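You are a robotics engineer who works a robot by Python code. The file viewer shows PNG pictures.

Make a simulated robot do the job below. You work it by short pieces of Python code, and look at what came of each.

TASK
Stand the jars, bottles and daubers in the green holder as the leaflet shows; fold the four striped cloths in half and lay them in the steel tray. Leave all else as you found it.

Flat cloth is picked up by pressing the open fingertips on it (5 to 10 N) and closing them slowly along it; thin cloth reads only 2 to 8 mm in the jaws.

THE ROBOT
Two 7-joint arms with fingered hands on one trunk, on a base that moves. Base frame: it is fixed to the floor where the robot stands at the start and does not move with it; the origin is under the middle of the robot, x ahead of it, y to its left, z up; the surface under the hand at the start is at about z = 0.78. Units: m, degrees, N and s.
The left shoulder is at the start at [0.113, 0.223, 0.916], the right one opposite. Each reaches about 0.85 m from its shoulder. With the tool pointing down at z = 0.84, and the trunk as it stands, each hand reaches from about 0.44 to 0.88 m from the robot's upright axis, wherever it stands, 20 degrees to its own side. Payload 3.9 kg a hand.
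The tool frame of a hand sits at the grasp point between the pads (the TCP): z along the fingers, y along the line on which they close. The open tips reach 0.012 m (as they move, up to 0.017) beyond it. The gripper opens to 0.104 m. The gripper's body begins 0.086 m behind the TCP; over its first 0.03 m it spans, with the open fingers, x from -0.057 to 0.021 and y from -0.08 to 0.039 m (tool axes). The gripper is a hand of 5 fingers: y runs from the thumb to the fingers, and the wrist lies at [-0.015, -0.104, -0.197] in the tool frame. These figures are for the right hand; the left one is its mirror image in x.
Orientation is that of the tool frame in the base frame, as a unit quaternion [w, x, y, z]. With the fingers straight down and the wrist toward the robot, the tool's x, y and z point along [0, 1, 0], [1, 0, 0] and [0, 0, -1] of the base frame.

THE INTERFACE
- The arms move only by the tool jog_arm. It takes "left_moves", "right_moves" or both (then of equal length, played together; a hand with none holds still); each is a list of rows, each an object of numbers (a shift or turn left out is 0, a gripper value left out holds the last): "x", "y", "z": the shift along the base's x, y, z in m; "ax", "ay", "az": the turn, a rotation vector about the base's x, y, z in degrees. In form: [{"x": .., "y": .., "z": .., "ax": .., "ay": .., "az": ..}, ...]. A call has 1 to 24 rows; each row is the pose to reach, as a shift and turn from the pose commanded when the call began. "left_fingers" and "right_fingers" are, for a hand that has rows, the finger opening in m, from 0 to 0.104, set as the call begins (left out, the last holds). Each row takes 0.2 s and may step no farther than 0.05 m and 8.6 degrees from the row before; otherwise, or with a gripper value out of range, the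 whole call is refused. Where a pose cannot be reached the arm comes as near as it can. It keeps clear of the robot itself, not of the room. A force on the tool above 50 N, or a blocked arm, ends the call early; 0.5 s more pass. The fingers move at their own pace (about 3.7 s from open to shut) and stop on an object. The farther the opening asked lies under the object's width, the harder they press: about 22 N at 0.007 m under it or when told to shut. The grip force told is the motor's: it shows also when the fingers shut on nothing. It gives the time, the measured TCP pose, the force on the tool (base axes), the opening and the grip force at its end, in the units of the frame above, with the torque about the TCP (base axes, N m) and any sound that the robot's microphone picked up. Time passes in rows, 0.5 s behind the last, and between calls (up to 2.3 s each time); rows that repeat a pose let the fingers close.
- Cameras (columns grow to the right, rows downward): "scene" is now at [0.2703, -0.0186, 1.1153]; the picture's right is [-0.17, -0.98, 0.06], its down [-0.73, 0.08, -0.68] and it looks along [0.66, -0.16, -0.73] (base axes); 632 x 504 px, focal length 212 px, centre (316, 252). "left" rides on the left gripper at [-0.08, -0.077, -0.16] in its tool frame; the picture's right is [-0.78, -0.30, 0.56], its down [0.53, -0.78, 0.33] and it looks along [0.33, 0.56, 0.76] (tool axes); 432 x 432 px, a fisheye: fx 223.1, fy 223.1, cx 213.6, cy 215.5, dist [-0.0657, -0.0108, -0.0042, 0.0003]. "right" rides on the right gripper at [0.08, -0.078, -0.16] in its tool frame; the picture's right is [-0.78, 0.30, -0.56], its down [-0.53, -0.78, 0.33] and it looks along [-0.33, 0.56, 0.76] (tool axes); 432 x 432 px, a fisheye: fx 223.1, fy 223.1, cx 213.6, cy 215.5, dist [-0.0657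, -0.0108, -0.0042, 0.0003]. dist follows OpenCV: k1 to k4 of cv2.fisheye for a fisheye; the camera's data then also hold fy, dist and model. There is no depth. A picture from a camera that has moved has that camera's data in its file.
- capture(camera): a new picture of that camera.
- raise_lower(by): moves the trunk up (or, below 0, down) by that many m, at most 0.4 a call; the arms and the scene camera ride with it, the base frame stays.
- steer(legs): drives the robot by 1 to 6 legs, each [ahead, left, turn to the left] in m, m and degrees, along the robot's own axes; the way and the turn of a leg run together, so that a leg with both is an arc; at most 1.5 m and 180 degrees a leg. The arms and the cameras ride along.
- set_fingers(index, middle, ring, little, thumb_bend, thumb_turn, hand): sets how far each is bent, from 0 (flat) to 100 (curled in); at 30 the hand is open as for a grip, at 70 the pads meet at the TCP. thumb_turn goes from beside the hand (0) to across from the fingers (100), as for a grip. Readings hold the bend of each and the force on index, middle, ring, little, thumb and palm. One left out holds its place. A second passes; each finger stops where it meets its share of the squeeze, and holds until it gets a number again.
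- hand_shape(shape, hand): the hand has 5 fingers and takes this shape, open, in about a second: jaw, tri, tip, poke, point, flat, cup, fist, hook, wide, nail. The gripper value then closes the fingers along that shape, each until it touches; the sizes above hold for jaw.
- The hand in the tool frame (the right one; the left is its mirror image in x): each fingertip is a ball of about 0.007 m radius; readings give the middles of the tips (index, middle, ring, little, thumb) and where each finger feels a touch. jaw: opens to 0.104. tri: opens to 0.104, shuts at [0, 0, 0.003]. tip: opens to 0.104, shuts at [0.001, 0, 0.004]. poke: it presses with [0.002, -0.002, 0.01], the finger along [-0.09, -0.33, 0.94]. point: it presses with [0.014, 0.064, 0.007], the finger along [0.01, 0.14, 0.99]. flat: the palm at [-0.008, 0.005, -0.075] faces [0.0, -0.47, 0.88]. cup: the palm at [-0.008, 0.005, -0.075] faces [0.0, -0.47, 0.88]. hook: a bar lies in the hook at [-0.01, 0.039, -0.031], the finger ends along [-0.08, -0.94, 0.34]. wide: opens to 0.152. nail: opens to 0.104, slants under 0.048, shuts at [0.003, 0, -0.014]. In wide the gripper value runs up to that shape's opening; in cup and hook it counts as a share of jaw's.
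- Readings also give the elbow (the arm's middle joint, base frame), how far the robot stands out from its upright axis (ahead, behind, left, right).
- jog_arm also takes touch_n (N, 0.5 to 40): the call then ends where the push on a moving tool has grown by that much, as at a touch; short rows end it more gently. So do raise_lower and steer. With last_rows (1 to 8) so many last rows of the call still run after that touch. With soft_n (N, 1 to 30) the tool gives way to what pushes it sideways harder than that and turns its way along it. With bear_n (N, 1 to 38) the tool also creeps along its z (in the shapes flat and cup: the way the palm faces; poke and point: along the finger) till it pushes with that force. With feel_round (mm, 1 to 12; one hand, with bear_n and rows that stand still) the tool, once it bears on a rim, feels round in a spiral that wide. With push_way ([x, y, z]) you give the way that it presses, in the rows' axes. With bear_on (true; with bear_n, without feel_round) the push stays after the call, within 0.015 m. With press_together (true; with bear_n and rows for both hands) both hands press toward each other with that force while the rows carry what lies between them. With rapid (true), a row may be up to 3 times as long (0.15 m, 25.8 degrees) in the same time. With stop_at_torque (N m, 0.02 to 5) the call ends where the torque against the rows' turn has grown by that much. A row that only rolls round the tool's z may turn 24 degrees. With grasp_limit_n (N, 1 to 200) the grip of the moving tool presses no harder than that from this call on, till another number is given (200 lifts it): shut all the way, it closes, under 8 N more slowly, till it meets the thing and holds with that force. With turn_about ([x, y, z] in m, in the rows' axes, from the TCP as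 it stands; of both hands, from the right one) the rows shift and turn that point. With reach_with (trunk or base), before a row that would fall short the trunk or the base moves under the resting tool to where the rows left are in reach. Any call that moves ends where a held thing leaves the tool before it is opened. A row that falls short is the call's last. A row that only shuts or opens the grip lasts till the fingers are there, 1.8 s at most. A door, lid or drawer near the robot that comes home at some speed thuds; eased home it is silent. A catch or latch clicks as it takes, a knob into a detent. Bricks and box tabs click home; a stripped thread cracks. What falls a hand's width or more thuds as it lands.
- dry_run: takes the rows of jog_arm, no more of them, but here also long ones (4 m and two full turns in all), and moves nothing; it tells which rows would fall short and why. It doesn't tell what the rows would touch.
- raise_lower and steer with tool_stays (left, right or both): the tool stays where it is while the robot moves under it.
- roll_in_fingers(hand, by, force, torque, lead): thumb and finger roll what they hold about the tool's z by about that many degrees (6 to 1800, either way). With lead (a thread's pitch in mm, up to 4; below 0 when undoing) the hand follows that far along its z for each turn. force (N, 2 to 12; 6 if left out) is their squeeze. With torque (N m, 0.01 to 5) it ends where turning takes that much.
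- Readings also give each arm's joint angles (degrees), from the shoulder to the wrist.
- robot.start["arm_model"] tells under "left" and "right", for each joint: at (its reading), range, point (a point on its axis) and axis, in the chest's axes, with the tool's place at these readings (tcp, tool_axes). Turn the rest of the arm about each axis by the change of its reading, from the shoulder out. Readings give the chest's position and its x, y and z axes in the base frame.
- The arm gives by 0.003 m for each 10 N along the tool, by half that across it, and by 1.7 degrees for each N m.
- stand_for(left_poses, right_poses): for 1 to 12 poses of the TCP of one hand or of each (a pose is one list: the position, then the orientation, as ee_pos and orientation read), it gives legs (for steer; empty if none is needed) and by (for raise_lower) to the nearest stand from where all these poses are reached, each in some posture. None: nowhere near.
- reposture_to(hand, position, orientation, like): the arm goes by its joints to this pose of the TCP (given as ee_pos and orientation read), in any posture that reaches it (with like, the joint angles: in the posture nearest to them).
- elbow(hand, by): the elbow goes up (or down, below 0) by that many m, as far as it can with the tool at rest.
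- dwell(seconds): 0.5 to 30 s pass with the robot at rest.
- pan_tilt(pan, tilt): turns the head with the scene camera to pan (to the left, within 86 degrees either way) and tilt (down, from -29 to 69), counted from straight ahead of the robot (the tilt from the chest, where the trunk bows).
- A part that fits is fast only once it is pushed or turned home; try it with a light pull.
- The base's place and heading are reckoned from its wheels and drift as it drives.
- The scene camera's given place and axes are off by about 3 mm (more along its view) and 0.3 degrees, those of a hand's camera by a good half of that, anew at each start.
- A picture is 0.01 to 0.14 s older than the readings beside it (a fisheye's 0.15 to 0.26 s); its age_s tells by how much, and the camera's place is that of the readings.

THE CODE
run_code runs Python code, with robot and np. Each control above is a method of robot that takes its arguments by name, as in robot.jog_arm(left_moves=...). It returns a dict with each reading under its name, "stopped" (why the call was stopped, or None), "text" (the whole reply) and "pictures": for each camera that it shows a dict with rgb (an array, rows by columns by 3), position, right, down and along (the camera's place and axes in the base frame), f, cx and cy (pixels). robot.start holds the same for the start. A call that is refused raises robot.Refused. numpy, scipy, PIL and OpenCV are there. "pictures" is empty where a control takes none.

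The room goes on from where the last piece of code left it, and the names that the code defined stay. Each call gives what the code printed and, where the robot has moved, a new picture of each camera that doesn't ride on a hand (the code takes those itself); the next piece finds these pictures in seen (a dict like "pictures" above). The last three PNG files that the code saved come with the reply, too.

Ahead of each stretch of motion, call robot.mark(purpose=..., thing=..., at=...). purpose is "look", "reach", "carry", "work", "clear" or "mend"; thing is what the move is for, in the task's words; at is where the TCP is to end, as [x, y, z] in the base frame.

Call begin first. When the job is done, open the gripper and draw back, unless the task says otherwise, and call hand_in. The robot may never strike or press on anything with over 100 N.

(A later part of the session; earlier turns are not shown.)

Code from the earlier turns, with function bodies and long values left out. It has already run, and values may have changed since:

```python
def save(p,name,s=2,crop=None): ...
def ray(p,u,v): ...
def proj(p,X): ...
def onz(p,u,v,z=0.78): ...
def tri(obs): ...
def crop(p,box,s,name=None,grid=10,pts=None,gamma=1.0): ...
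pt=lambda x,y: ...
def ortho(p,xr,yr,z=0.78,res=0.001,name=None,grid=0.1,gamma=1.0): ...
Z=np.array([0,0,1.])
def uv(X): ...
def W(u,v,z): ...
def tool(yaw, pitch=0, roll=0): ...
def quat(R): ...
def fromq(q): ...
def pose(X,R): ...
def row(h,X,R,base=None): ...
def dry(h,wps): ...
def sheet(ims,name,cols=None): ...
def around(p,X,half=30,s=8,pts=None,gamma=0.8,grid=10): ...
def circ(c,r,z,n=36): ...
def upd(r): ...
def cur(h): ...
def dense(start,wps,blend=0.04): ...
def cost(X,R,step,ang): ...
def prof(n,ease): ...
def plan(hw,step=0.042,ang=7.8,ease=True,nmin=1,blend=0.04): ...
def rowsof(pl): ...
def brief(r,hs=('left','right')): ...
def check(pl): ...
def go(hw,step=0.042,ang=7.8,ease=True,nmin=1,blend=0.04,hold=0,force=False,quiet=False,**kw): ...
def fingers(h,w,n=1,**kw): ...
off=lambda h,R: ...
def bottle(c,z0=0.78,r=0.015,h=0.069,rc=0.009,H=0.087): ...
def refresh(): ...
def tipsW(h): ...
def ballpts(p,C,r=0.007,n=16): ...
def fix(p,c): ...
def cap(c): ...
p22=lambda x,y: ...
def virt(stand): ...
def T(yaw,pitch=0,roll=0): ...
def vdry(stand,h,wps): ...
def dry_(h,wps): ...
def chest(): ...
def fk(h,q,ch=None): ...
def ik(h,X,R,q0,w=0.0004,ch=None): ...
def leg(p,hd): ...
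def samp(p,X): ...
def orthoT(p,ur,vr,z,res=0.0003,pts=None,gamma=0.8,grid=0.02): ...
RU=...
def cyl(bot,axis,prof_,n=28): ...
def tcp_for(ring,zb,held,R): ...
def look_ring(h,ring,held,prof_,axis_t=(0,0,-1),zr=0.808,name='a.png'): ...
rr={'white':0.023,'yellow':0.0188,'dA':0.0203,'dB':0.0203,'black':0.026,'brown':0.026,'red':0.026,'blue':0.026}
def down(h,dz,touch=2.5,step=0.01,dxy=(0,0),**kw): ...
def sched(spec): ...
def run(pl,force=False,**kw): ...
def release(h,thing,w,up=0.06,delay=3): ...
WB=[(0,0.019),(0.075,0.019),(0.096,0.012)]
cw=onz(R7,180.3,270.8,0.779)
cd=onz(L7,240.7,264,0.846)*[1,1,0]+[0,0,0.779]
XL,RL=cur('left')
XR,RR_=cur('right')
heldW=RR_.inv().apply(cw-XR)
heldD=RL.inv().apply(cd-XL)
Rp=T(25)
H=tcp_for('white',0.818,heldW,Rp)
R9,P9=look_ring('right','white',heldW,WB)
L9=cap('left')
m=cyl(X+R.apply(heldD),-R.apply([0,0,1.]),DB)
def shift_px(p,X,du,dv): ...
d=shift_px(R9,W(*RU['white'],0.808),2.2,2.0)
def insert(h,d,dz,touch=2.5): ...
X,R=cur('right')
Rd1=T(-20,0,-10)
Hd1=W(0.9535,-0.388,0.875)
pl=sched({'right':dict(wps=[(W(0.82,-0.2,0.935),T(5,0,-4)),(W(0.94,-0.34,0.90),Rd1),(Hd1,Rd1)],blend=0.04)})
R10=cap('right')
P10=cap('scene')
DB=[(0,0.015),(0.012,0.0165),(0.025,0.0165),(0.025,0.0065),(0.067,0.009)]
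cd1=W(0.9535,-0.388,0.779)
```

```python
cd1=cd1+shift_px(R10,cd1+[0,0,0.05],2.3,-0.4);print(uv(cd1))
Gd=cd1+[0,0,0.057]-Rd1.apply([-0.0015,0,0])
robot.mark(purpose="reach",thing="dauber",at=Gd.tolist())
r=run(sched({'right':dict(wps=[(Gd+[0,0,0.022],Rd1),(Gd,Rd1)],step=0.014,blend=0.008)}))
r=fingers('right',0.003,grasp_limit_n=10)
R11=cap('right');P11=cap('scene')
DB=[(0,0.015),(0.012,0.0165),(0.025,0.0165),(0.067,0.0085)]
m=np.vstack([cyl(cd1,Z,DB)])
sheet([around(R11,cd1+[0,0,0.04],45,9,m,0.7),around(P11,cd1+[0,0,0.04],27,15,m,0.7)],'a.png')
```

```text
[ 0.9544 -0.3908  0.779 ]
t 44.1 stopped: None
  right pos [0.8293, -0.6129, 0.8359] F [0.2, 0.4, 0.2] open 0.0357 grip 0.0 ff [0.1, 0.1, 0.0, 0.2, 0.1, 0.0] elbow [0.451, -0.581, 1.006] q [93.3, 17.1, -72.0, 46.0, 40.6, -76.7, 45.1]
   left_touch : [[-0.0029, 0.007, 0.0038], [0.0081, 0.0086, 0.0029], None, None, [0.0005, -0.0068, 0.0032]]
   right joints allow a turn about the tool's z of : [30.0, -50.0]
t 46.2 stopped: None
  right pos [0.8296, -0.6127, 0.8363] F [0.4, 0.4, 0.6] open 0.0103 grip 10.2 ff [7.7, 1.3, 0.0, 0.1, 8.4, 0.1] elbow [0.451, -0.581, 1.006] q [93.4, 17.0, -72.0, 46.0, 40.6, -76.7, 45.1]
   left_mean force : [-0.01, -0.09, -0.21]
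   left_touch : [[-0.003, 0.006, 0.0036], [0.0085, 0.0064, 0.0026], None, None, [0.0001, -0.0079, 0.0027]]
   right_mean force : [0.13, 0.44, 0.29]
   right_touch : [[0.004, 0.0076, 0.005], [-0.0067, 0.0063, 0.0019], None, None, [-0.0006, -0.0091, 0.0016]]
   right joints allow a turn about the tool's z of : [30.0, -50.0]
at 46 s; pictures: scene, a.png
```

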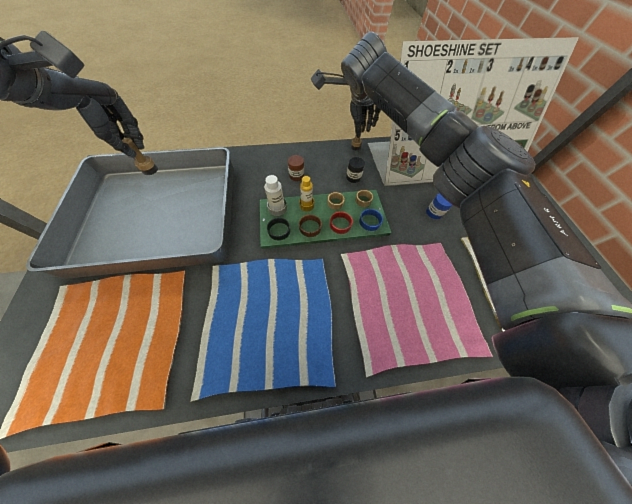

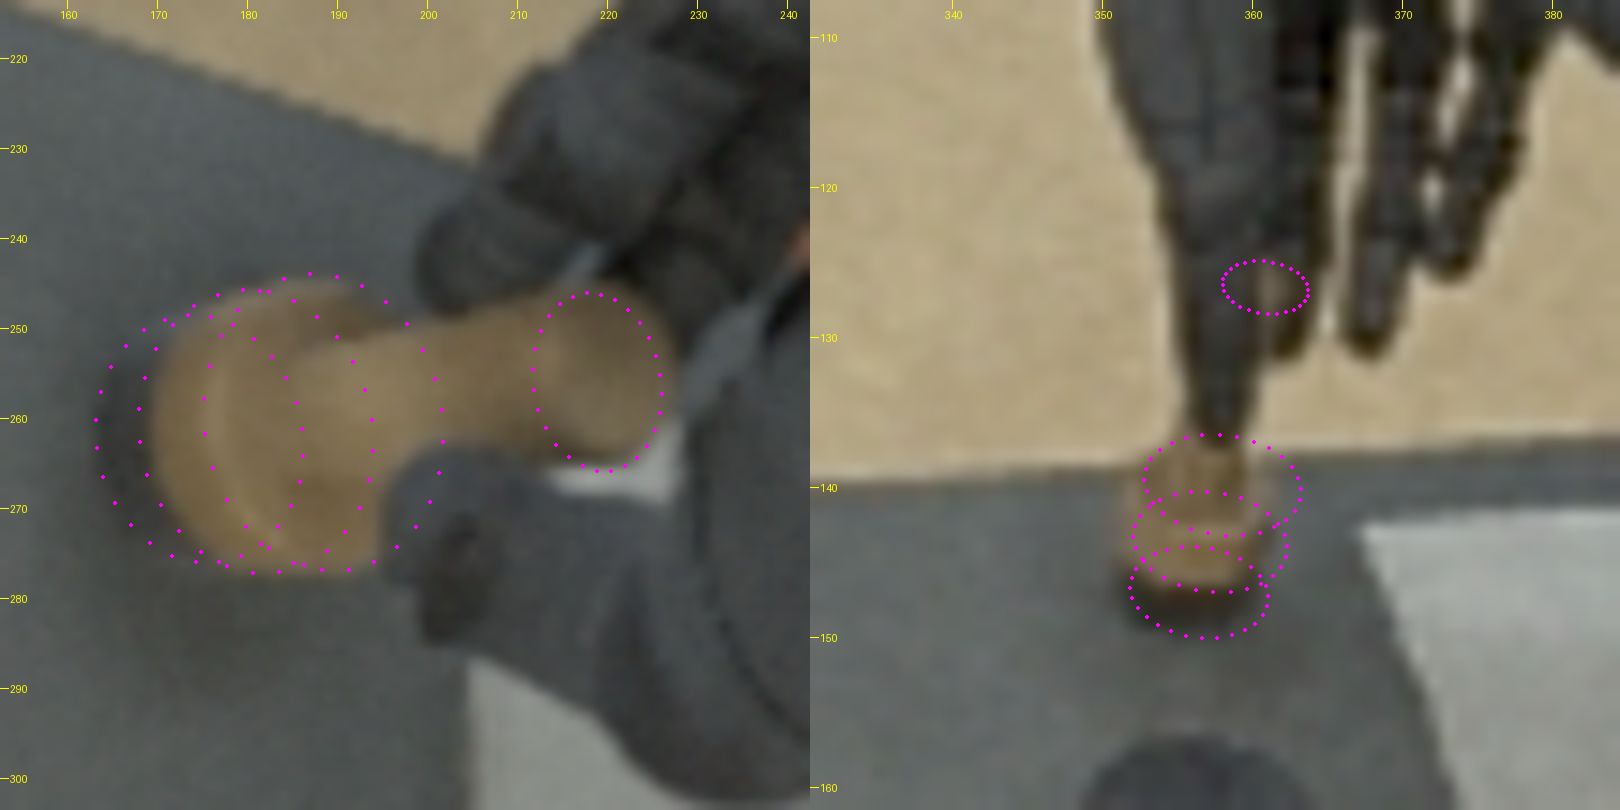

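```python
XR,RR_=cur('right');heldD1=RR_.inv().apply(cd1-XR);axD1=RR_.inv().apply(Z)
RUR={k:(v[0]+0.0005,v[1]-0.0022) for k,v in RU.items()}
Rp=T(-5,0,-10);H=W(*RUR['dB'],0.819)-Rp.apply(heldD1)
robot.mark(purpose="carry",thing="dauber",at=(H-[0,0,0.027]).tolist())
r=run(sched({'right':dict(wps=[(XR+[0,0,0.03],RR_,0.015),(W(0.915,-0.34,0.925),RR_),(H+[0,0,0.05],Rp),(H,Rp)],blend=0.035,step=0.036)}))
R12,P12=look_ring('right','dB',heldD1,DB,axD1)
```

```text
t 49.5 stopped: None
  right pos [0.6143, -0.5198, 0.8761] F [-0.1, 0.2, -0.4] open 0.0097 grip 9.7 ff [7.6, 0.9, 0.0, 0.0, 8.3, 0.0] elbow [0.343, -0.698, 0.996] q [89.0, 44.9, -68.9, 117.7, 49.9, -101.4, 63.3]
   left_touch : [[-0.0032, 0.006, 0.004], [0.0082, 0.0072, 0.0024], None, None, [0.0005, -0.0078, 0.0028]]
   right_touch : [[0.0054, 0.0074, 0.0055], [-0.0064, 0.0051, 0.0011], None, None, [-0.0001, -0.0093, 0.0026]]
   right joints allow a turn about the tool's z of : [130.0, -220.0]
bottom [ 0.7225 -0.3543  0.8188] ring (0.7229, -0.3518)
at 50 s; pictures: scene, a.png
```

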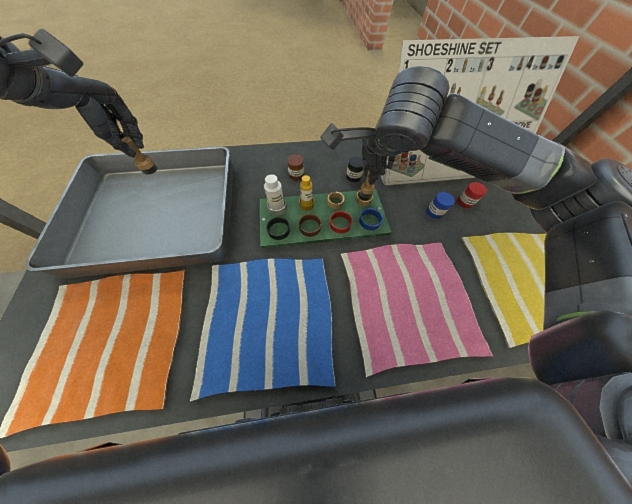

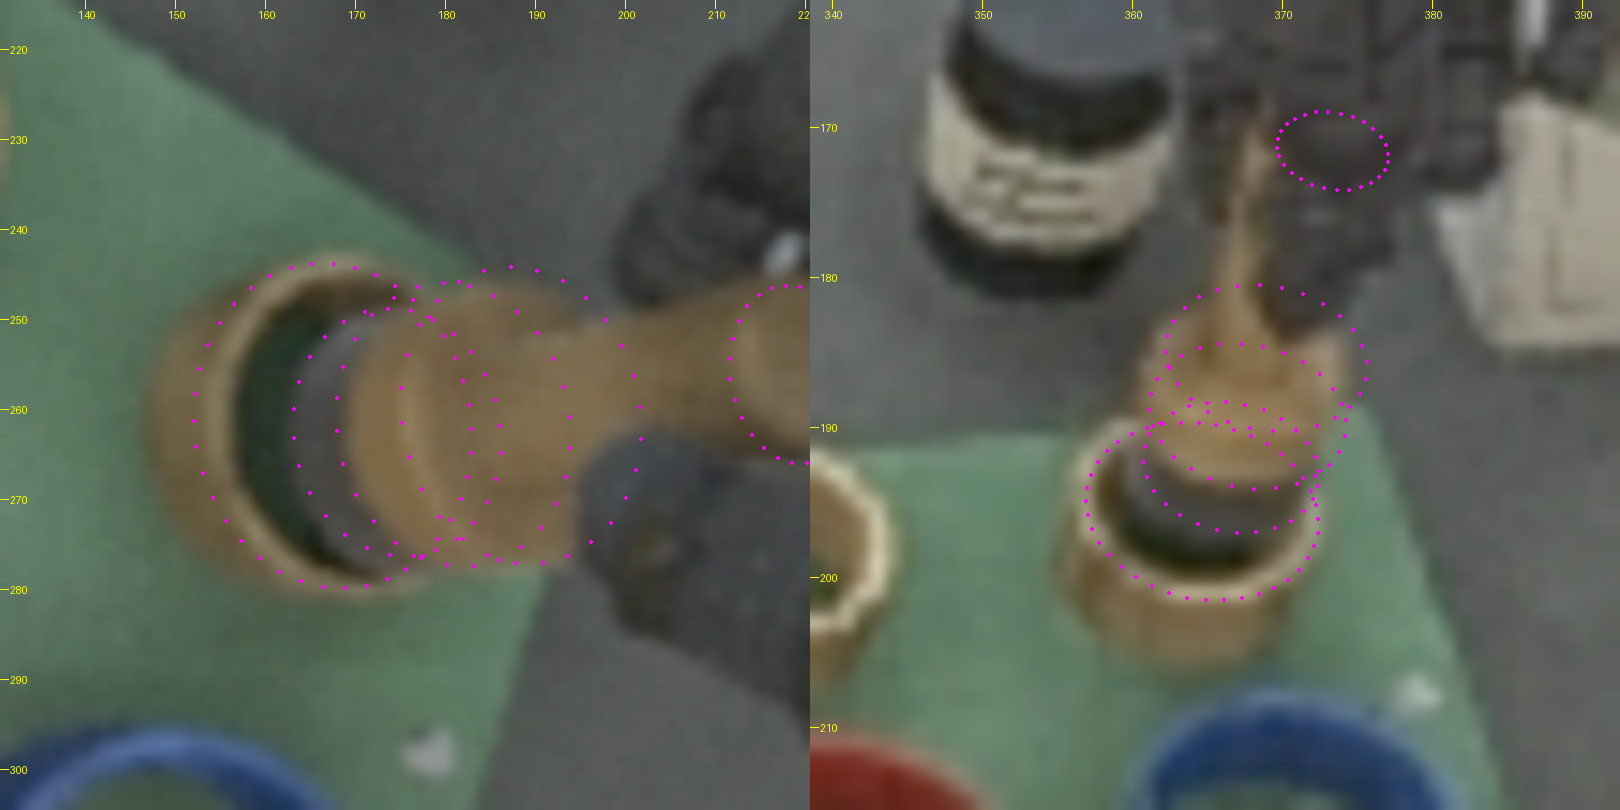

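```python
def delta(p,h,ring,held,ring_px,obj_px):
    X,R=cur(h);b=X+R.apply(held);c=W(*RU[ring],0.808)
    d=(c+shift_px(p,c,*ring_px))-(b+shift_px(p,b,*obj_px));d[2]=0;print('delta uv',uv(d));return d
d=delta(R12,'right','dB',heldD1,(2.0,0.1),(0.2,0.5))
r=insert('right',d,0.032)
X,R=cur('right');print('bottom',uv(X+R.apply(heldD1)))
```

```text
delta uv [0.0018 0.0005 0.    ]
t 51.6 stopped: stopped in row 7 (right hand): the force on the tool changed by as much as was asked; the commanded pose now lies on the row's line, as far along as the tool got
  right pos [0.6164, -0.5203, 0.8495] F [0.0, 0.4, -0.3] open 0.011 grip 10.6 ff [7.8, 1.3, 0.0, 0.0, 8.0, 0.0] elbow [0.339, -0.698, 0.983] q [85.9, 45.2, -70.3, 117.7, 46.6, -99.0, 63.9]
   left_touch : [[-0.0035, 0.007, 0.004], [0.0081, 0.0077, 0.0025], None, None, [0.0005, -0.0081, 0.0027]]
   right_touch : [[0.0048, 0.0059, 0.0037], [-0.0066, 0.0051, 0.0014], None, None, [0.0002, -0.0097, 0.0034]]
   right joints allow a turn about the tool's z of : [120.0, -220.0]
   stopped in row 7 (right hand) : the force on the tool changed by as much as was asked; the commanded pose now lies on the row's line, as far along as the tool got
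bottom [ 0.7246 -0.3542  0.7922]
at 52 s; pictures: scene
```

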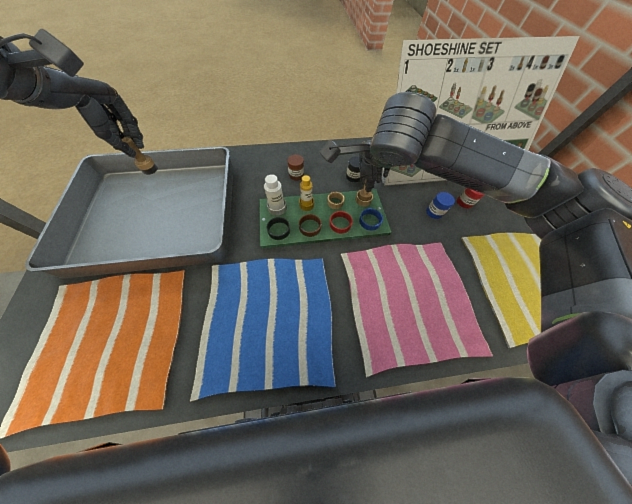

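```python
r=release('right','dauber',0.036,0.04)
Rj=T(-12);cred=W(0.6895,-0.638,0.779);Gr=cred+[0,0,0.048]-off('right',Rj)
XL,RL=cur('left');b=XL+RL.apply(heldD);heldD2=RL.inv().apply(b+shift_px(L9,b,-0.3,1.3)-XL);print(heldD2)
Rp=T(-25);H=tcp_for('dA',0.819,heldD2,Rp)
robot.mark(purpose="carry",thing="dauber",at=(H-[0,0,0.027]).tolist())
pl=sched({'right':dict(wps=[(W(0.70,-0.50,0.915),T(-10,0,-3)),(Gr+[0,0,0.08],Rj),(Gr,Rj)],blend=0.035),
 'left':dict(wps=[(W(0.775,-0.12,0.972),T(-20)),(H+[0,0,0.088],Rp),(H,Rp)],delay=1,blend=0.035)})
r=run(pl,right_fingers=0.068)
L13,P13=look_ring('left','dA',heldD2,DB)
R13=cap('right');JR=[(0,0.0215),(0.039,0.022),(0.054,0.0215)]
around(R13,cred+[0,0,0.035],55,8,np.vstack([cyl(cred,Z,JR),ballpts(R13,tipsW('right'))]),0.7).save('b.png')
```

```text
t 54.0 stopped: None
  right pos [0.6164, -0.5194, 0.8905] F [-0.2, 0.3, -0.4] open 0.0362 grip 0.1 ff [0.1, 0.0, 0.0, 0.1, 0.0, 0.0] elbow [0.347, -0.695, 1.0] q [89.9, 44.1, -67.1, 116.9, 51.0, -103.0, 62.0]
   left_touch : [[-0.0026, 0.0058, 0.0047], [0.01, 0.0071, 0.0029], None, None, [0.0019, -0.0082, 0.0028]]
   right joints allow a turn about the tool's z of : [130.0, -210.0]
[ 0.003  -0.0007  0.0576]
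t 58.1 stopped: None
  right pos [0.5116, -0.7871, 0.8258] F [-0.3, 0.1, 0.3] open 0.0668 grip 0.0 ff [0.0, 0.0, 0.1, 0.1, 0.1, 0.0] elbow [0.107, -0.748, 1.034] q [70.9, 88.7, -62.0, 106.7, 68.4, -56.8, 35.6]
  left pos [0.6331, -0.4474, 0.8757] F [-0.1, 0.0, 0.1] open 0.0105 grip 6.8 ff [4.4, 2.8, 0.0, 0.0, 5.8, 0.1] elbow [0.595, -0.076, 0.995] q [92.1, 3.6, -73.8, 91.8, 49.5, -86.4, 58.0]
   left_touch : [[-0.0025, 0.0059, 0.004], [0.0088, 0.0065, 0.0033], None, None, [0.0012, -0.008, 0.0014]]
   left joints allow a turn about the tool's z of : [120.0, -80.0]
   right joints allow a turn about the tool's z of : [160.0, -180.0]
bottom [ 0.7247 -0.2743  0.8181] ring (0.724, -0.2753)
at 58 s; pictures: scene, a.png, b.png
```

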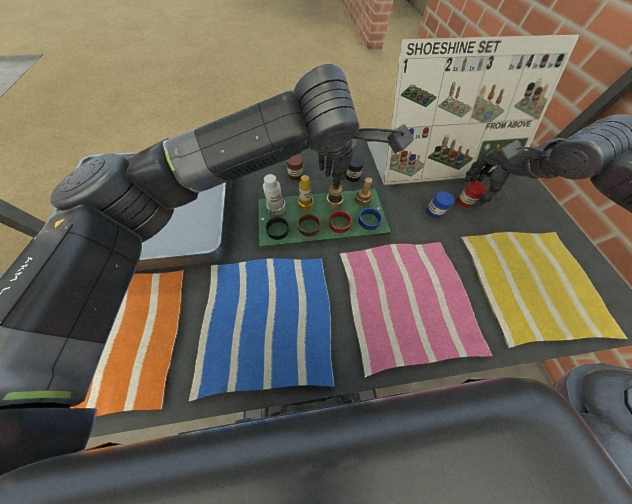

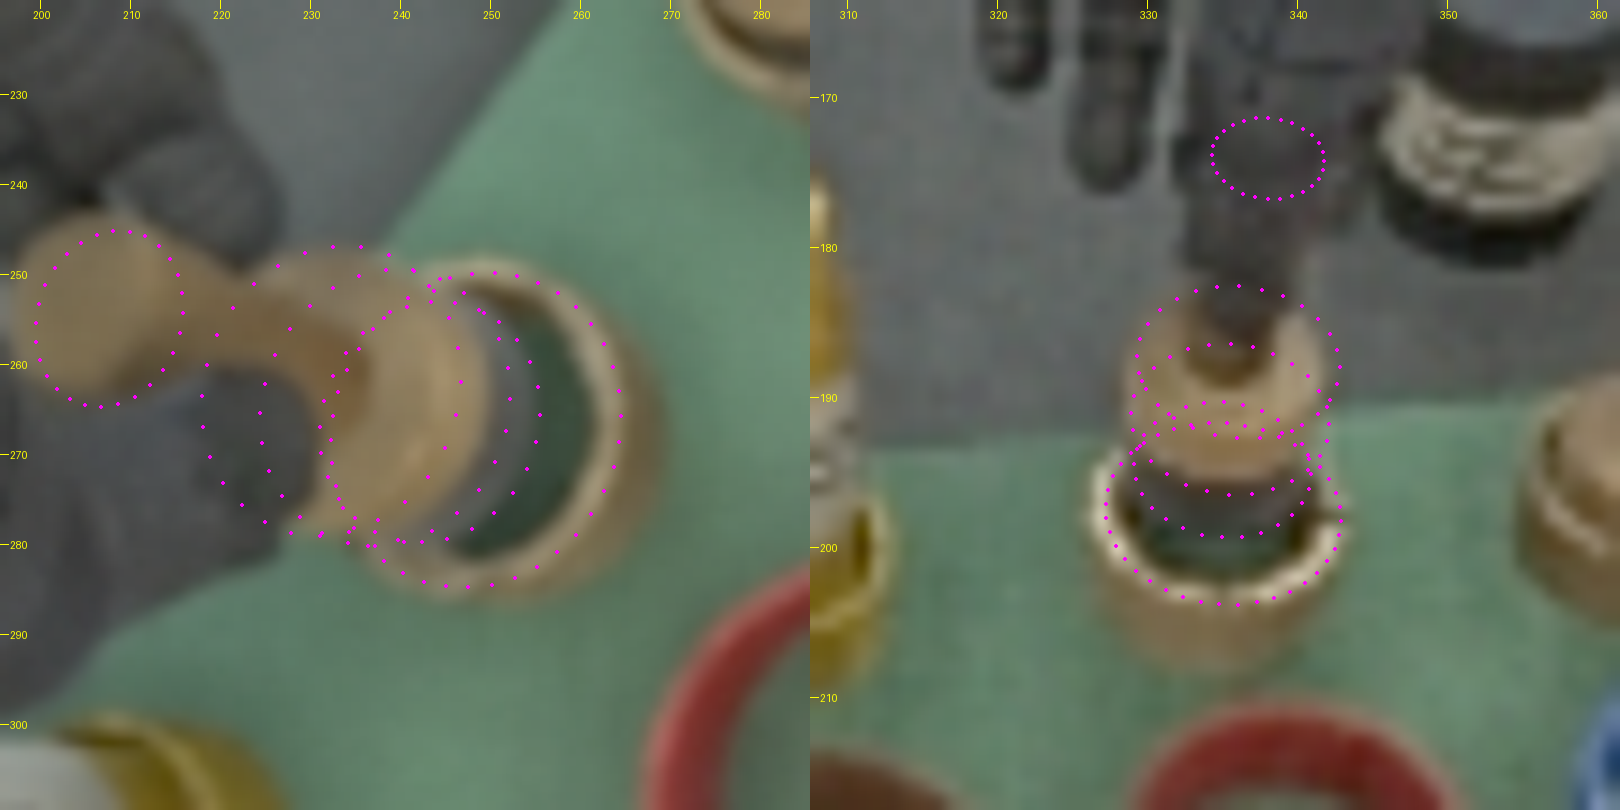

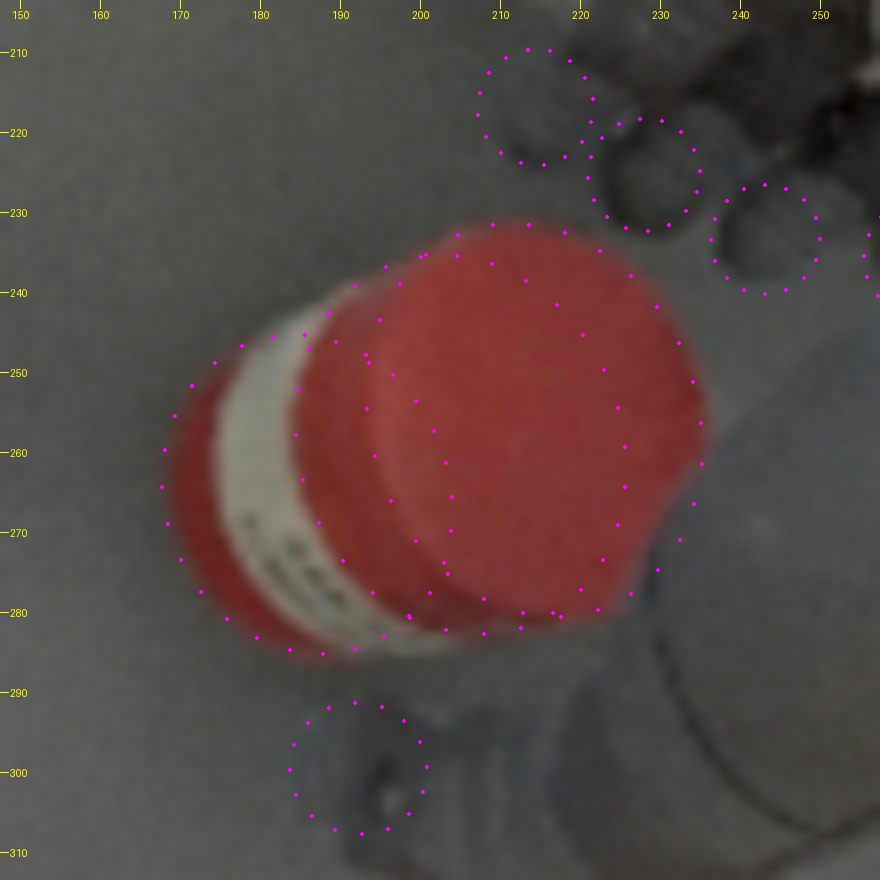

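```python
d=delta(L13,'left','dA',heldD2,(-0.5,-0.2),(-0.3,0))
r=insert('left',d,0.031)
X,R=cur('left');zb=(X+R.apply(heldD2))[2];print('bottom',uv(X+R.apply(heldD2)))
assert zb<0.796
r=release('left','dauber',0.036,0.055)
Rb=T(-10);cbr=W(0.850,-0.1855,0.779);Gb=cbr+[0,0,0.048]-off('left',Rb)
robot.mark(purpose="reach",thing="brown jar",at=Gb.tolist())
r=run(sched({'left':dict(wps=[(W(0.79,-0.25,0.92),T(-18)),(Gb+[0,0,0.075],Rb),(Gb,Rb)],blend=0.03,step=0.03)}),left_fingers=0.068)
L14=cap('left')
around(L14,cbr+[0,0,0.035],55,8,np.vstack([cyl(cbr,Z,JR),ballpts(L14,tipsW('left'))]),0.7).save('b.png')
```

```text
delta uv [-0.0003 -0.0011  0.    ]
t 60.2 stopped: stopped in row 7 (left hand): the force on the tool changed by as much as was asked; the commanded pose now lies on the row's line, as far along as the tool got
  left pos [0.6328, -0.4485, 0.8497] F [-0.2, 0.1, -0.1] open 0.0097 grip 8.5 ff [4.5, 3.9, 0.0, 0.0, 6.8, 0.1] elbow [0.593, -0.074, 0.979] q [89.4, 3.8, -75.4, 91.9, 46.9, -84.7, 58.5]
   left_touch : [[-0.002, 0.0058, 0.0046], [0.0078, 0.008, 0.0039], None, None, [0.0003, -0.0082, 0.0034]]
   left joints allow a turn about the tool's z of : [120.0, -80.0]
   stopped in row 7 (left hand) : the force on the tool changed by as much as was asked; the commanded pose now lies on the row's line, as far along as the tool got
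bottom [ 0.7246 -0.2754  0.7921]
t 62.9 stopped: None
  left pos [0.6326, -0.4482, 0.9052] F [0.0, 0.0, 0.1] open 0.034 grip 0.1 ff [0.1, 0.1, 0.0, 0.0, 0.0, 0.0] elbow [0.595, -0.082, 1.008] q [94.2, 2.6, -70.7, 90.8, 51.3, -89.2, 56.5]
   left joints allow a turn about the tool's z of : [120.0, -80.0]
t 65.2 stopped: None
  left pos [0.7769, -0.392, 0.8266] F [-0.1, -0.1, 0.1] open 0.0685 grip 0.0 ff [0.0, 0.1, 0.0, 0.0, 0.0, 0.1] elbow [0.598, -0.047, 0.977] q [88.8, 8.6, -73.7, 73.3, 45.1, -77.3, 52.9]
   left joints allow a turn about the tool's z of : [80.0, -70.0]
at 65 s; pictures: scene, b.png
```

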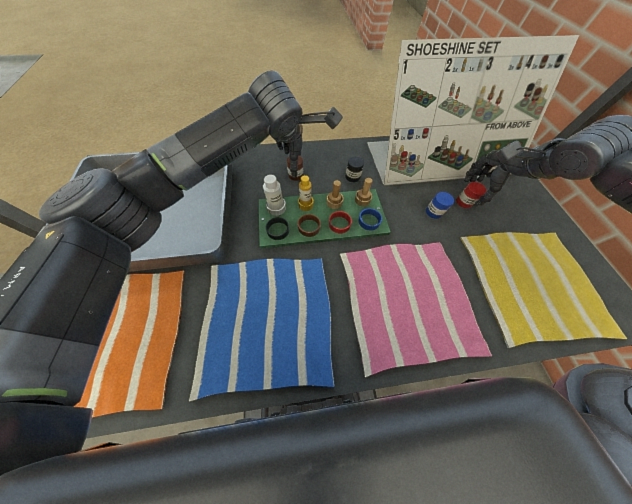

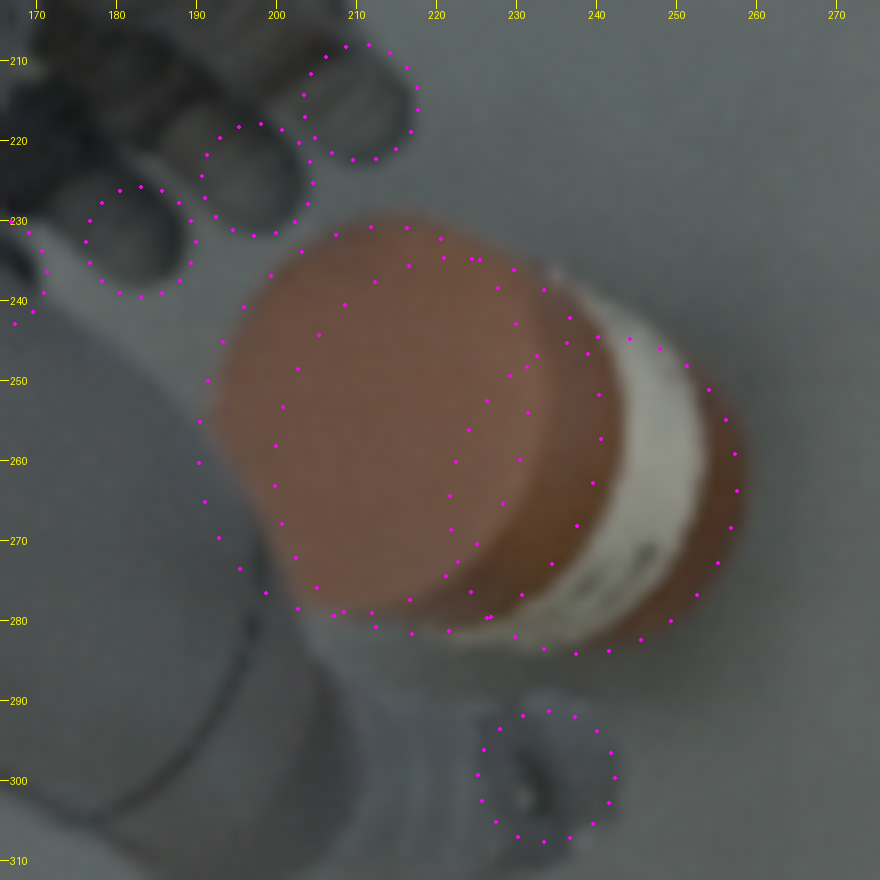

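```python
cbr=cbr+shift_px(L14,cbr+[0,0,0.04],2,-1);cred=cred+shift_px(R13,cred+[0,0,0.04],0.7,0)
Gb=cbr+[0,0,0.048]-off('left',Rb);Gr=cred+[0,0,0.048]-off('right',Rj)
Rp=T(28)
print(dry_('left',[(Gb+[0,0,0.125],Rb),(W(0.654,-0.198,0.95),Rp),(W(0.654,-0.198,0.84),Rp),(W(0.654,-0.198,0.93),Rp),(W(0.824,-0.351,0.92),T(-30)),(W(0.824,-0.351,0.827),T(-30)),(W(0.824,-0.351,0.92),T(-30)),(W(0.655,-0.122,0.95),Rp),(W(0.655,-0.122,0.84),Rp)])['text'].split('\n')[0])
robot.mark(purpose="reach",thing="brown jar",at=Gb.tolist())
r=run(sched({'left':dict(wps=[(Gb,Rb)],hold=7),'right':dict(wps=[(Gr,Rj)],hold=7)}),left_fingers=0.028,right_fingers=0.028,grasp_limit_n=12)
L15=cap('left');R15=cap('right')
JR=[(0,0.0218),(0.039,0.022),(0.054,0.0218)]
sheet([around(L15,cbr+[0,0,0.035],50,8,cyl(cbr,Z,JR),0.7),around(R15,cred+[0,0,0.035],50,8,cyl(cred,Z,JR),0.7)],'b.png')
```

```text
every row is in reach
t 66.8 stopped: None
  left pos [0.7764, -0.3928, 0.8274] F [-0.2, -0.2, 0.2] open 0.0355 grip 11.7 ff [6.0, 4.5, 0.1, 0.1, 10.4, 0.0] elbow [0.598, -0.048, 0.978] q [88.8, 8.4, -73.6, 73.2, 45.1, -77.4, 52.9]
  right pos [0.5115, -0.7873, 0.827] F [-0.4, 0.5, -0.1] open 0.036 grip 11.4 ff [6.5, 3.6, 0.0, 0.0, 9.9, 0.0] elbow [0.106, -0.747, 1.034] q [70.9, 88.8, -62.0, 106.7, 68.5, -56.8, 35.5]
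   left_mean force : [-0.05, -0.04, 0.14]
   left_touch : [[-0.0056, 0.0198, 0.0036], [0.0099, 0.0199, 0.0046], None, None, [0.0004, -0.0218, 0.0026]]
   right_mean force : [-0.39, 0.47, 0.06]
   right_touch : [[0.0049, 0.0211, 0.0046], [-0.0101, 0.02, 0.0035], None, None, [0.0003, -0.0217, 0.0036]]
   left joints allow a turn about the tool's z of : [80.0, -70.0]
   right joints allow a turn about the tool's z of : [160.0, -180.0]
at 67 s; pictures: scene, b.png
```

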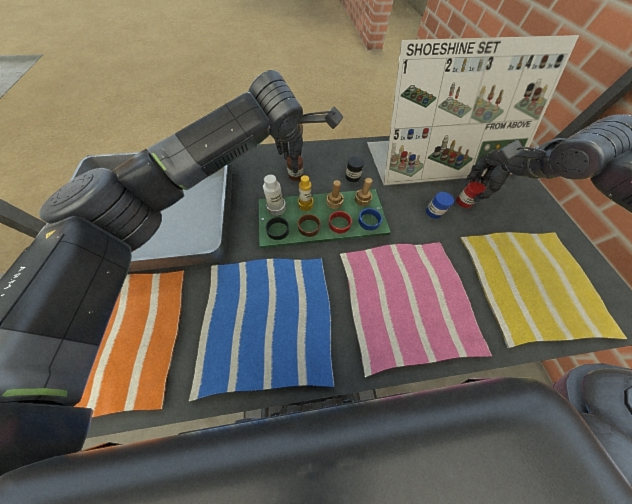

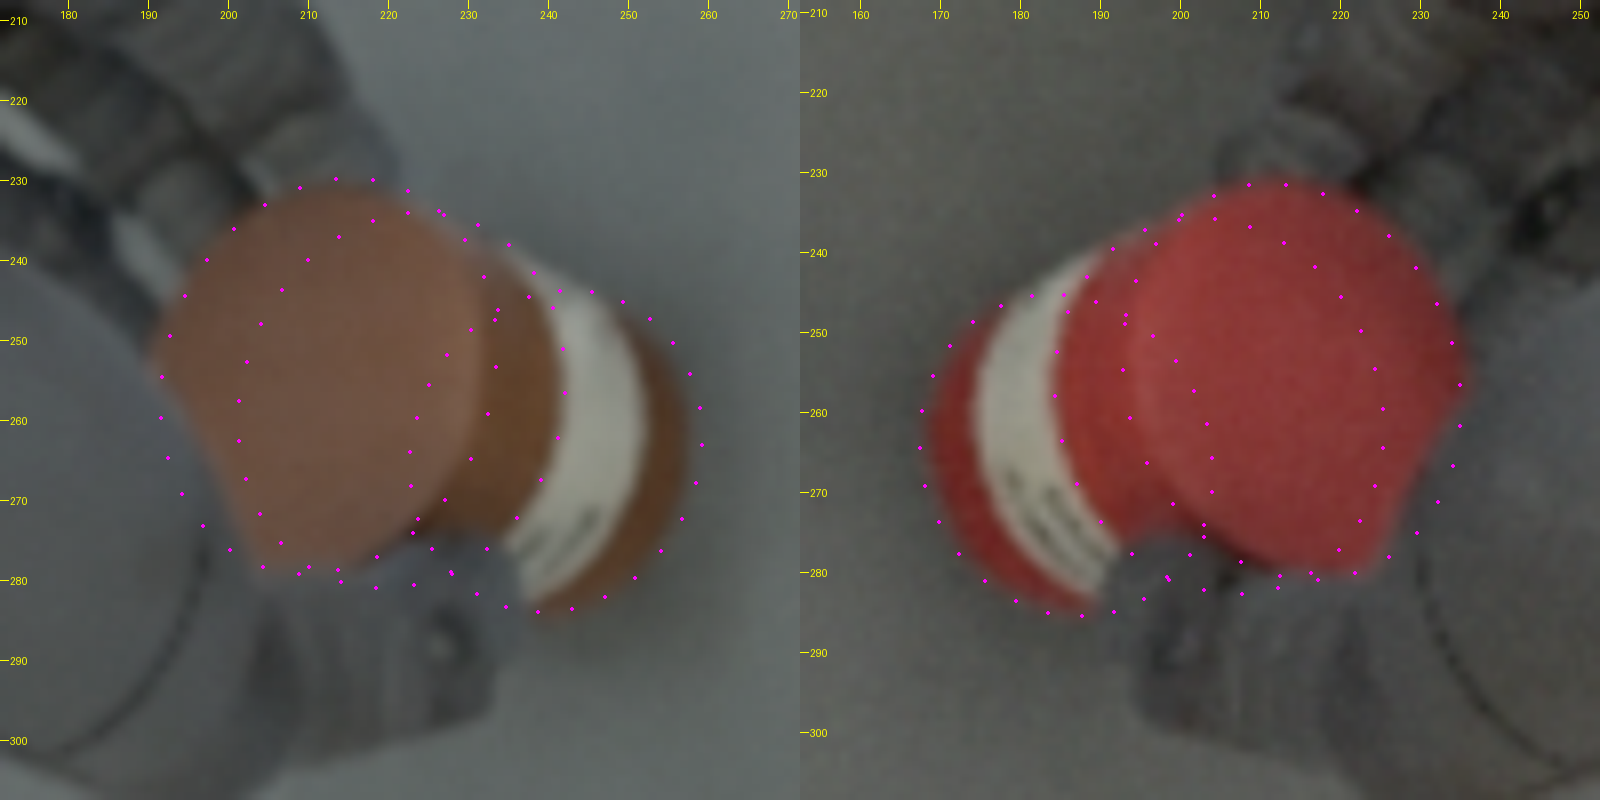

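```python
XL,RL=cur('left');cbr=cbr+shift_px(L15,cbr+[0,0,0.02],-1.2,0.3);heldBr=RL.inv().apply(cbr-XL);print(heldBr)
XR,RR_=cur('right');cred=cred+shift_px(R15,cred+[0,0,0.02],0.8,-0.4);heldRd=RR_.inv().apply(cred-XR);print(heldRd)
Rp=T(28);H=tcp_for('brown',0.818,heldBr,Rp)
robot.mark(purpose="carry",thing="brown jar",at=(H-[0,0,0.026]).tolist())
r=run(sched({'left':dict(wps=[(XL+[0,0,0.128],RL,0.05),(H+[0,0,0.089],Rp,0.03),(H,Rp)],step=0.036)}))
def look_ring(h,ring,held,prof_,axis_t=(0,0,-1),zr=0.808,name='a.png'):
    p=cap(h);s=cap('scene');X,R=cur(h);bot=X+R.apply(held);c=W(*RU[ring],0)
    m=np.vstack([cyl(bot,R.apply(axis_t),prof_),circ(c,rr[ring],zr,40)])
    print('bottom',uv(bot),'ring',RU[ring])
    sheet([around(p,W(*RU[ring],0.825),50,8,m,gamma=0.7),around(s,W(*RU[ring],0.84),33,12,m,gamma=0.7)],name);return p,s
L16,P16=look_ring('left','brown',heldBr,[JR[0],JR[2]])
```

```text
[0.0023 0.0004 0.0484]
[-0.0029  0.0009  0.048 ]
t 69.8 stopped: None
  left pos [0.5849, -0.3567, 0.8662] F [-0.1, 0.0, -0.8] open 0.035 grip 12.1 ff [5.8, 4.1, 0.1, 0.0, 10.2, 0.1] elbow [0.581, -0.0859, 1.132] q [118.1, 1.3, -100.9, 104.0, 75.7, -99.4, 129.3]
   left_touch : [[-0.0052, 0.02, 0.0041], [0.0097, 0.0198, 0.0046], None, None, [0.0002, -0.0223, 0.0031]]
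   right_touch : [[0.0046, 0.0209, 0.0048], [-0.0096, 0.0197, 0.004], None, None, [0.0004, -0.022, 0.0028]]
   left joints allow a turn about the tool's z of : [270.0, -70.0]
bottom [ 0.6543 -0.1992  0.8178] ring (0.6542, -0.1984)
at 70 s; pictures: scene, a.png
```

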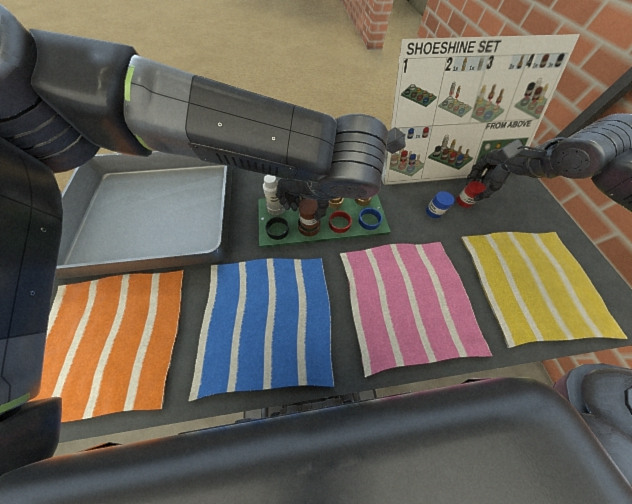

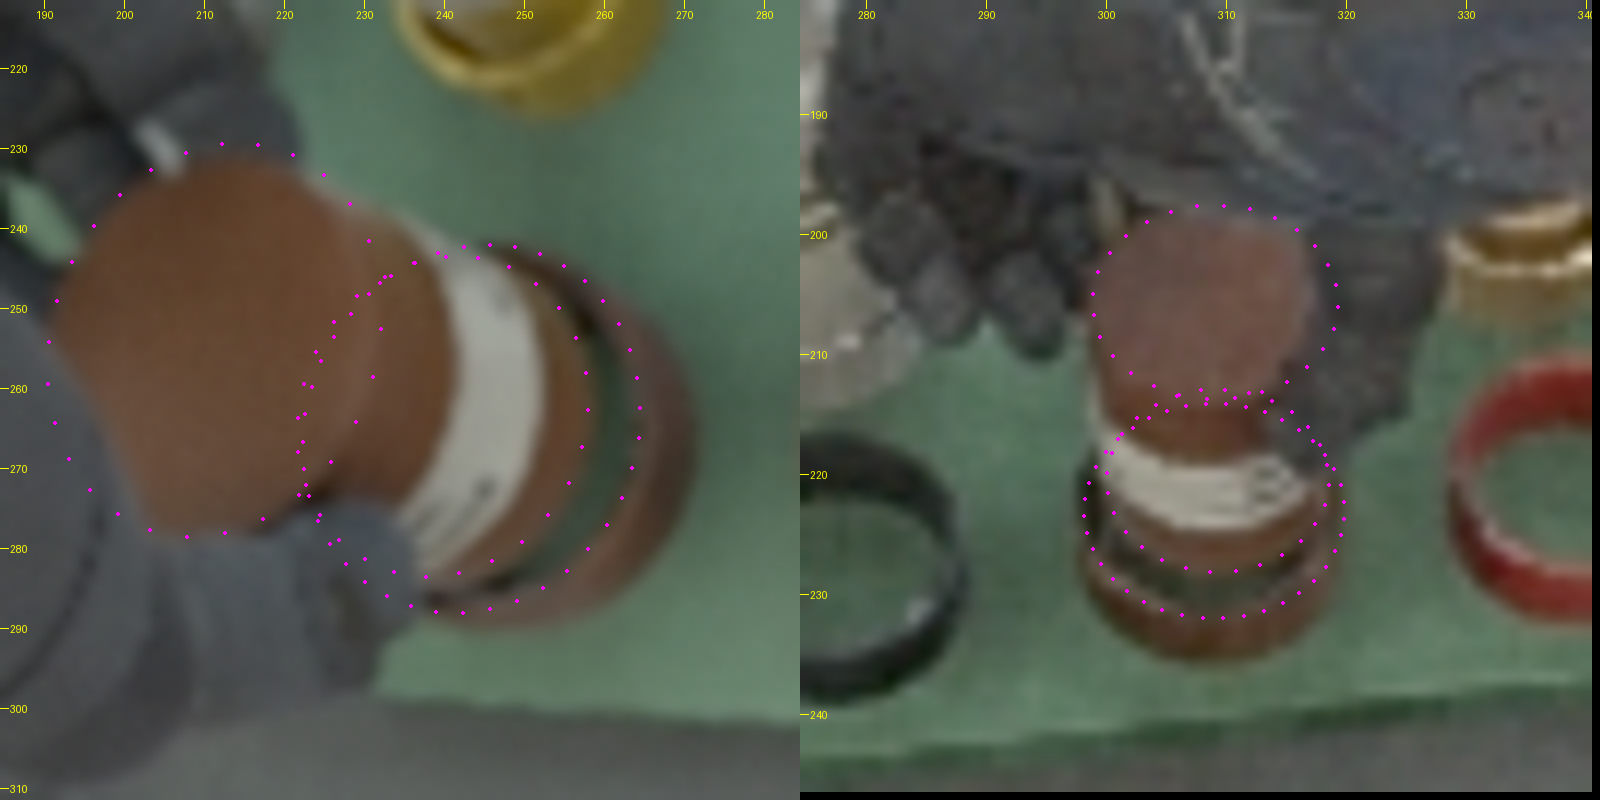

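```python
d=delta(L16,'left','brown',heldBr,(0.2,0),(0.2,0.3))
r=insert('left',d,0.031)
X,R=cur('left');zb=(X+R.apply(heldBr))[2];print('bottom',uv(X+R.apply(heldBr)))
assert zb<0.796
r=release('left','brown jar',0.053,0.07)
Rb=T(-28);cbk=W(0.8235,-0.3505,0.779);Gb=cbk+[0,0,0.048]-off('left',Rb)
pl=sched({'left':dict(wps=[(W(0.72,-0.27,0.925),T(5)),(Gb+[0,0,0.085],Rb),(Gb,Rb)],blend=0.03,step=0.034)});print(check(pl))
robot.mark(purpose="reach",thing="black jar",at=Gb.tolist())
r=run(pl,left_fingers=0.068)
L17=cap('left')
around(L17,cbk+[0,0,0.035],55,8,np.vstack([cyl(cbk,Z,JR),ballpts(L17,tipsW('left'))]),0.5).save('b.png')
```

```text
delta uv [0.0002 0.0008 0.    ]
t 71.9 stopped: stopped in row 7 (left hand): the force on the tool changed by as much as was asked; the commanded pose now lies on the row's line, as far along as the tool got
  left pos [0.5856, -0.3559, 0.8408] F [-0.2, 0.0, 1.1] open 0.0357 grip 12.0 ff [6.1, 4.9, 0.0, 0.0, 11.0, 0.0] elbow [0.585, -0.089, 1.117] q [115.3, 1.0, -103.0, 104.2, 73.0, -98.3, 130.8]
   left_touch : [[-0.0048, 0.0192, 0.004], [0.0089, 0.02, 0.0044], None, None, [-0.0002, -0.0226, 0.0032]]
   right_touch : [[0.0043, 0.0212, 0.0047], [-0.0098, 0.0204, 0.004], None, None, [-0.0001, -0.0229, 0.0033]]
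   left joints allow a turn about the tool's z of : [270.0, -60.0]
   stopped in row 7 (left hand) : the force on the tool changed by as much as was asked; the commanded pose now lies on the row's line, as far along as the tool got
bottom [ 0.6548 -0.1982  0.7924]
t 74.7 stopped: None
  left pos [0.5854, -0.3557, 0.9115] F [0.1, 0.0, -0.1] open 0.0532 grip 0.1 ff [0.1, 0.0, 0.1, 0.0, 0.0, 0.1] elbow [0.577, -0.078, 1.15] q [121.0, 2.5, -95.8, 102.8, 78.9, -103.1, 125.6]
   right_touch : [[0.005, 0.0209, 0.0037], [-0.0102, 0.0199, 0.004], None, None, [-0.0001, -0.022, 0.003]]
   left joints allow a turn about the tool's z of : [260.0, -70.0]
(True, 'every row is in reach')
t 77.4 stopped: None
  left pos [0.7098, -0.5446, 0.8256] F [0.1, 0.0, 0.0] open 0.0683 grip 0.0 ff [0.1, 0.1, 0.0, 0.0, 0.0, 0.1] elbow [0.558, -0.168, 1.04] q [101.4, -13.8, -94.5, 49.5, 68.6, -57.8, 43.7]
   right_touch : [[0.0044, 0.0214, 0.004], [-0.0096, 0.0199, 0.0037], None, None, [-0.0001, -0.0225, 0.0029]]
   left joints allow a turn about the tool's z of : [50.0, -20.0]
at 77 s; pictures: scene, b.png
```

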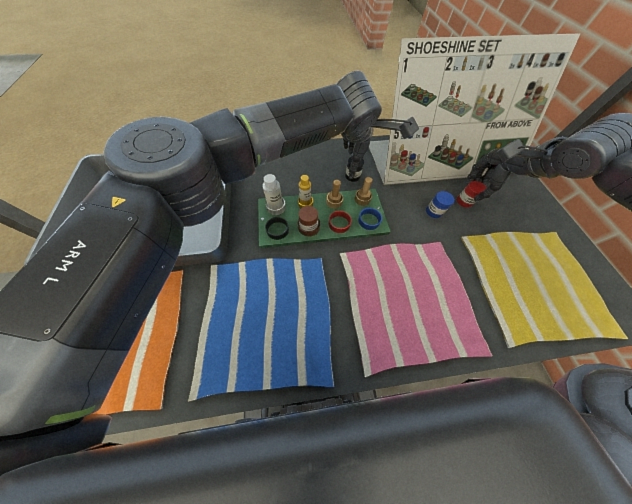

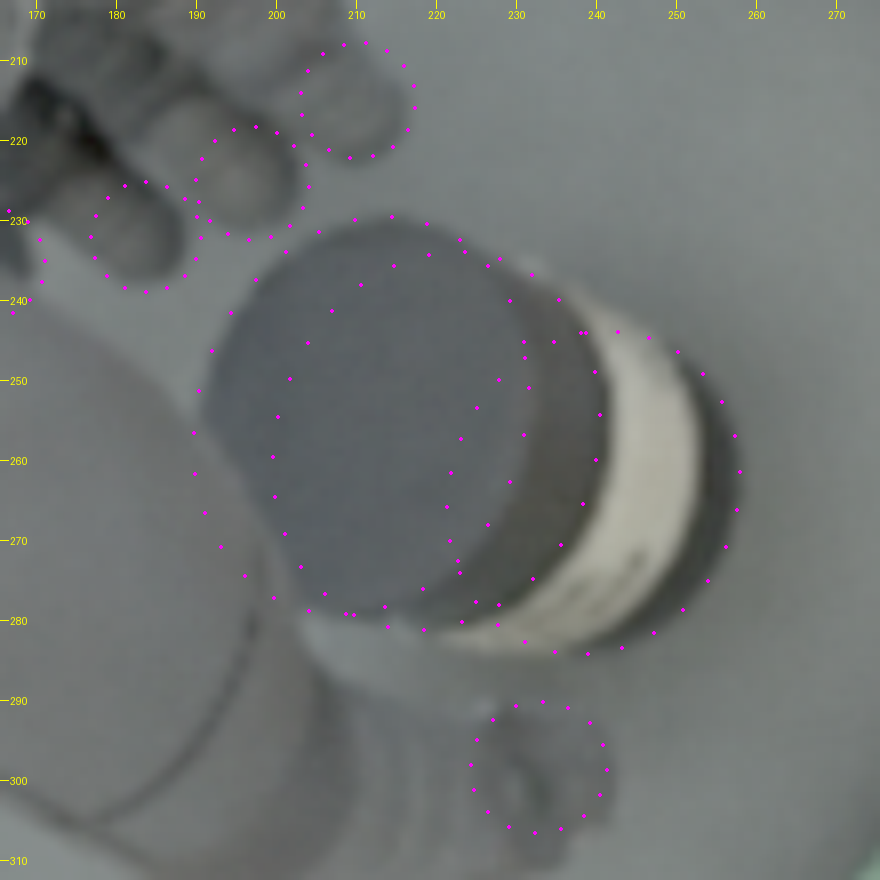

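```python
r=fingers('left',0.028)
XL,RL=cur('left');heldBk=RL.inv().apply(cbk-XL)*[0,0,1]+[0.0023,0.0003,0];print(heldBk)
assert r['left_grasp_force']>6
Rp=T(30);H=tcp_for('black',0.818,heldBk,Rp)
robot.mark(purpose="carry",thing="black jar",at=(H-[0,0,0.026]).tolist())
r=run(sched({'left':dict(wps=[(XL+[0,0,0.125],RL,0.06),(H+[0,0,0.092],Rp,0.025),(H,Rp)],step=0.038)}))
L18,P18=look_ring('left','black',heldBk,[JR[0],JR[2]])
```

```text
t 79.0 stopped: None
  left pos [0.7101, -0.5448, 0.8261] F [-0.3, 0.2, 0.6] open 0.0343 grip 12.1 ff [6.8, 3.5, 0.1, 0.0, 11.0, 0.1] elbow [0.558, -0.169, 1.04] q [101.4, -13.9, -94.4, 49.3, 68.7, -57.8, 43.6]
   left_mean force : [-0.04, 0.07, 0.28]
   left_touch : [[-0.0055, 0.0196, 0.004], [0.0083, 0.0196, 0.0038], None, None, [-0.0004, -0.0223, 0.0032]]
   right_mean force : [-0.46, 0.18, 0.13]
   right_touch : [[0.0045, 0.021, 0.0041], [-0.0094, 0.0206, 0.0038], None, None, [0.0003, -0.0217, 0.0032]]
   left joints allow a turn about the tool's z of : [50.0, -20.0]
[0.0023 0.0003 0.0471]
t 82.2 stopped: None
  left pos [0.6051, -0.2826, 0.8649] F [0.0, 0.1, -0.8] open 0.0345 grip 12.3 ff [7.1, 3.7, 0.0, 0.1, 11.2, 0.1] elbow [0.589, -0.017, 1.148] q [121.5, 13.4, -105.2, 115.2, 75.8, -96.3, 130.6]
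   left_touch : [[-0.0048, 0.0192, 0.0043], [0.0095, 0.02, 0.004], None, None, [0.001, -0.0221, 0.0029]]
   right_touch : [[0.0036, 0.0196, 0.0041], [-0.0089, 0.02, 0.0037], None, None, [-0.0003, -0.0224, 0.0029]]
   left joints allow a turn about the tool's z of : [280.0, -60.0]
bottom [ 0.6554 -0.1223  0.8178] ring (0.6553, -0.1218)
at 82 s; pictures: scene, a.png
```

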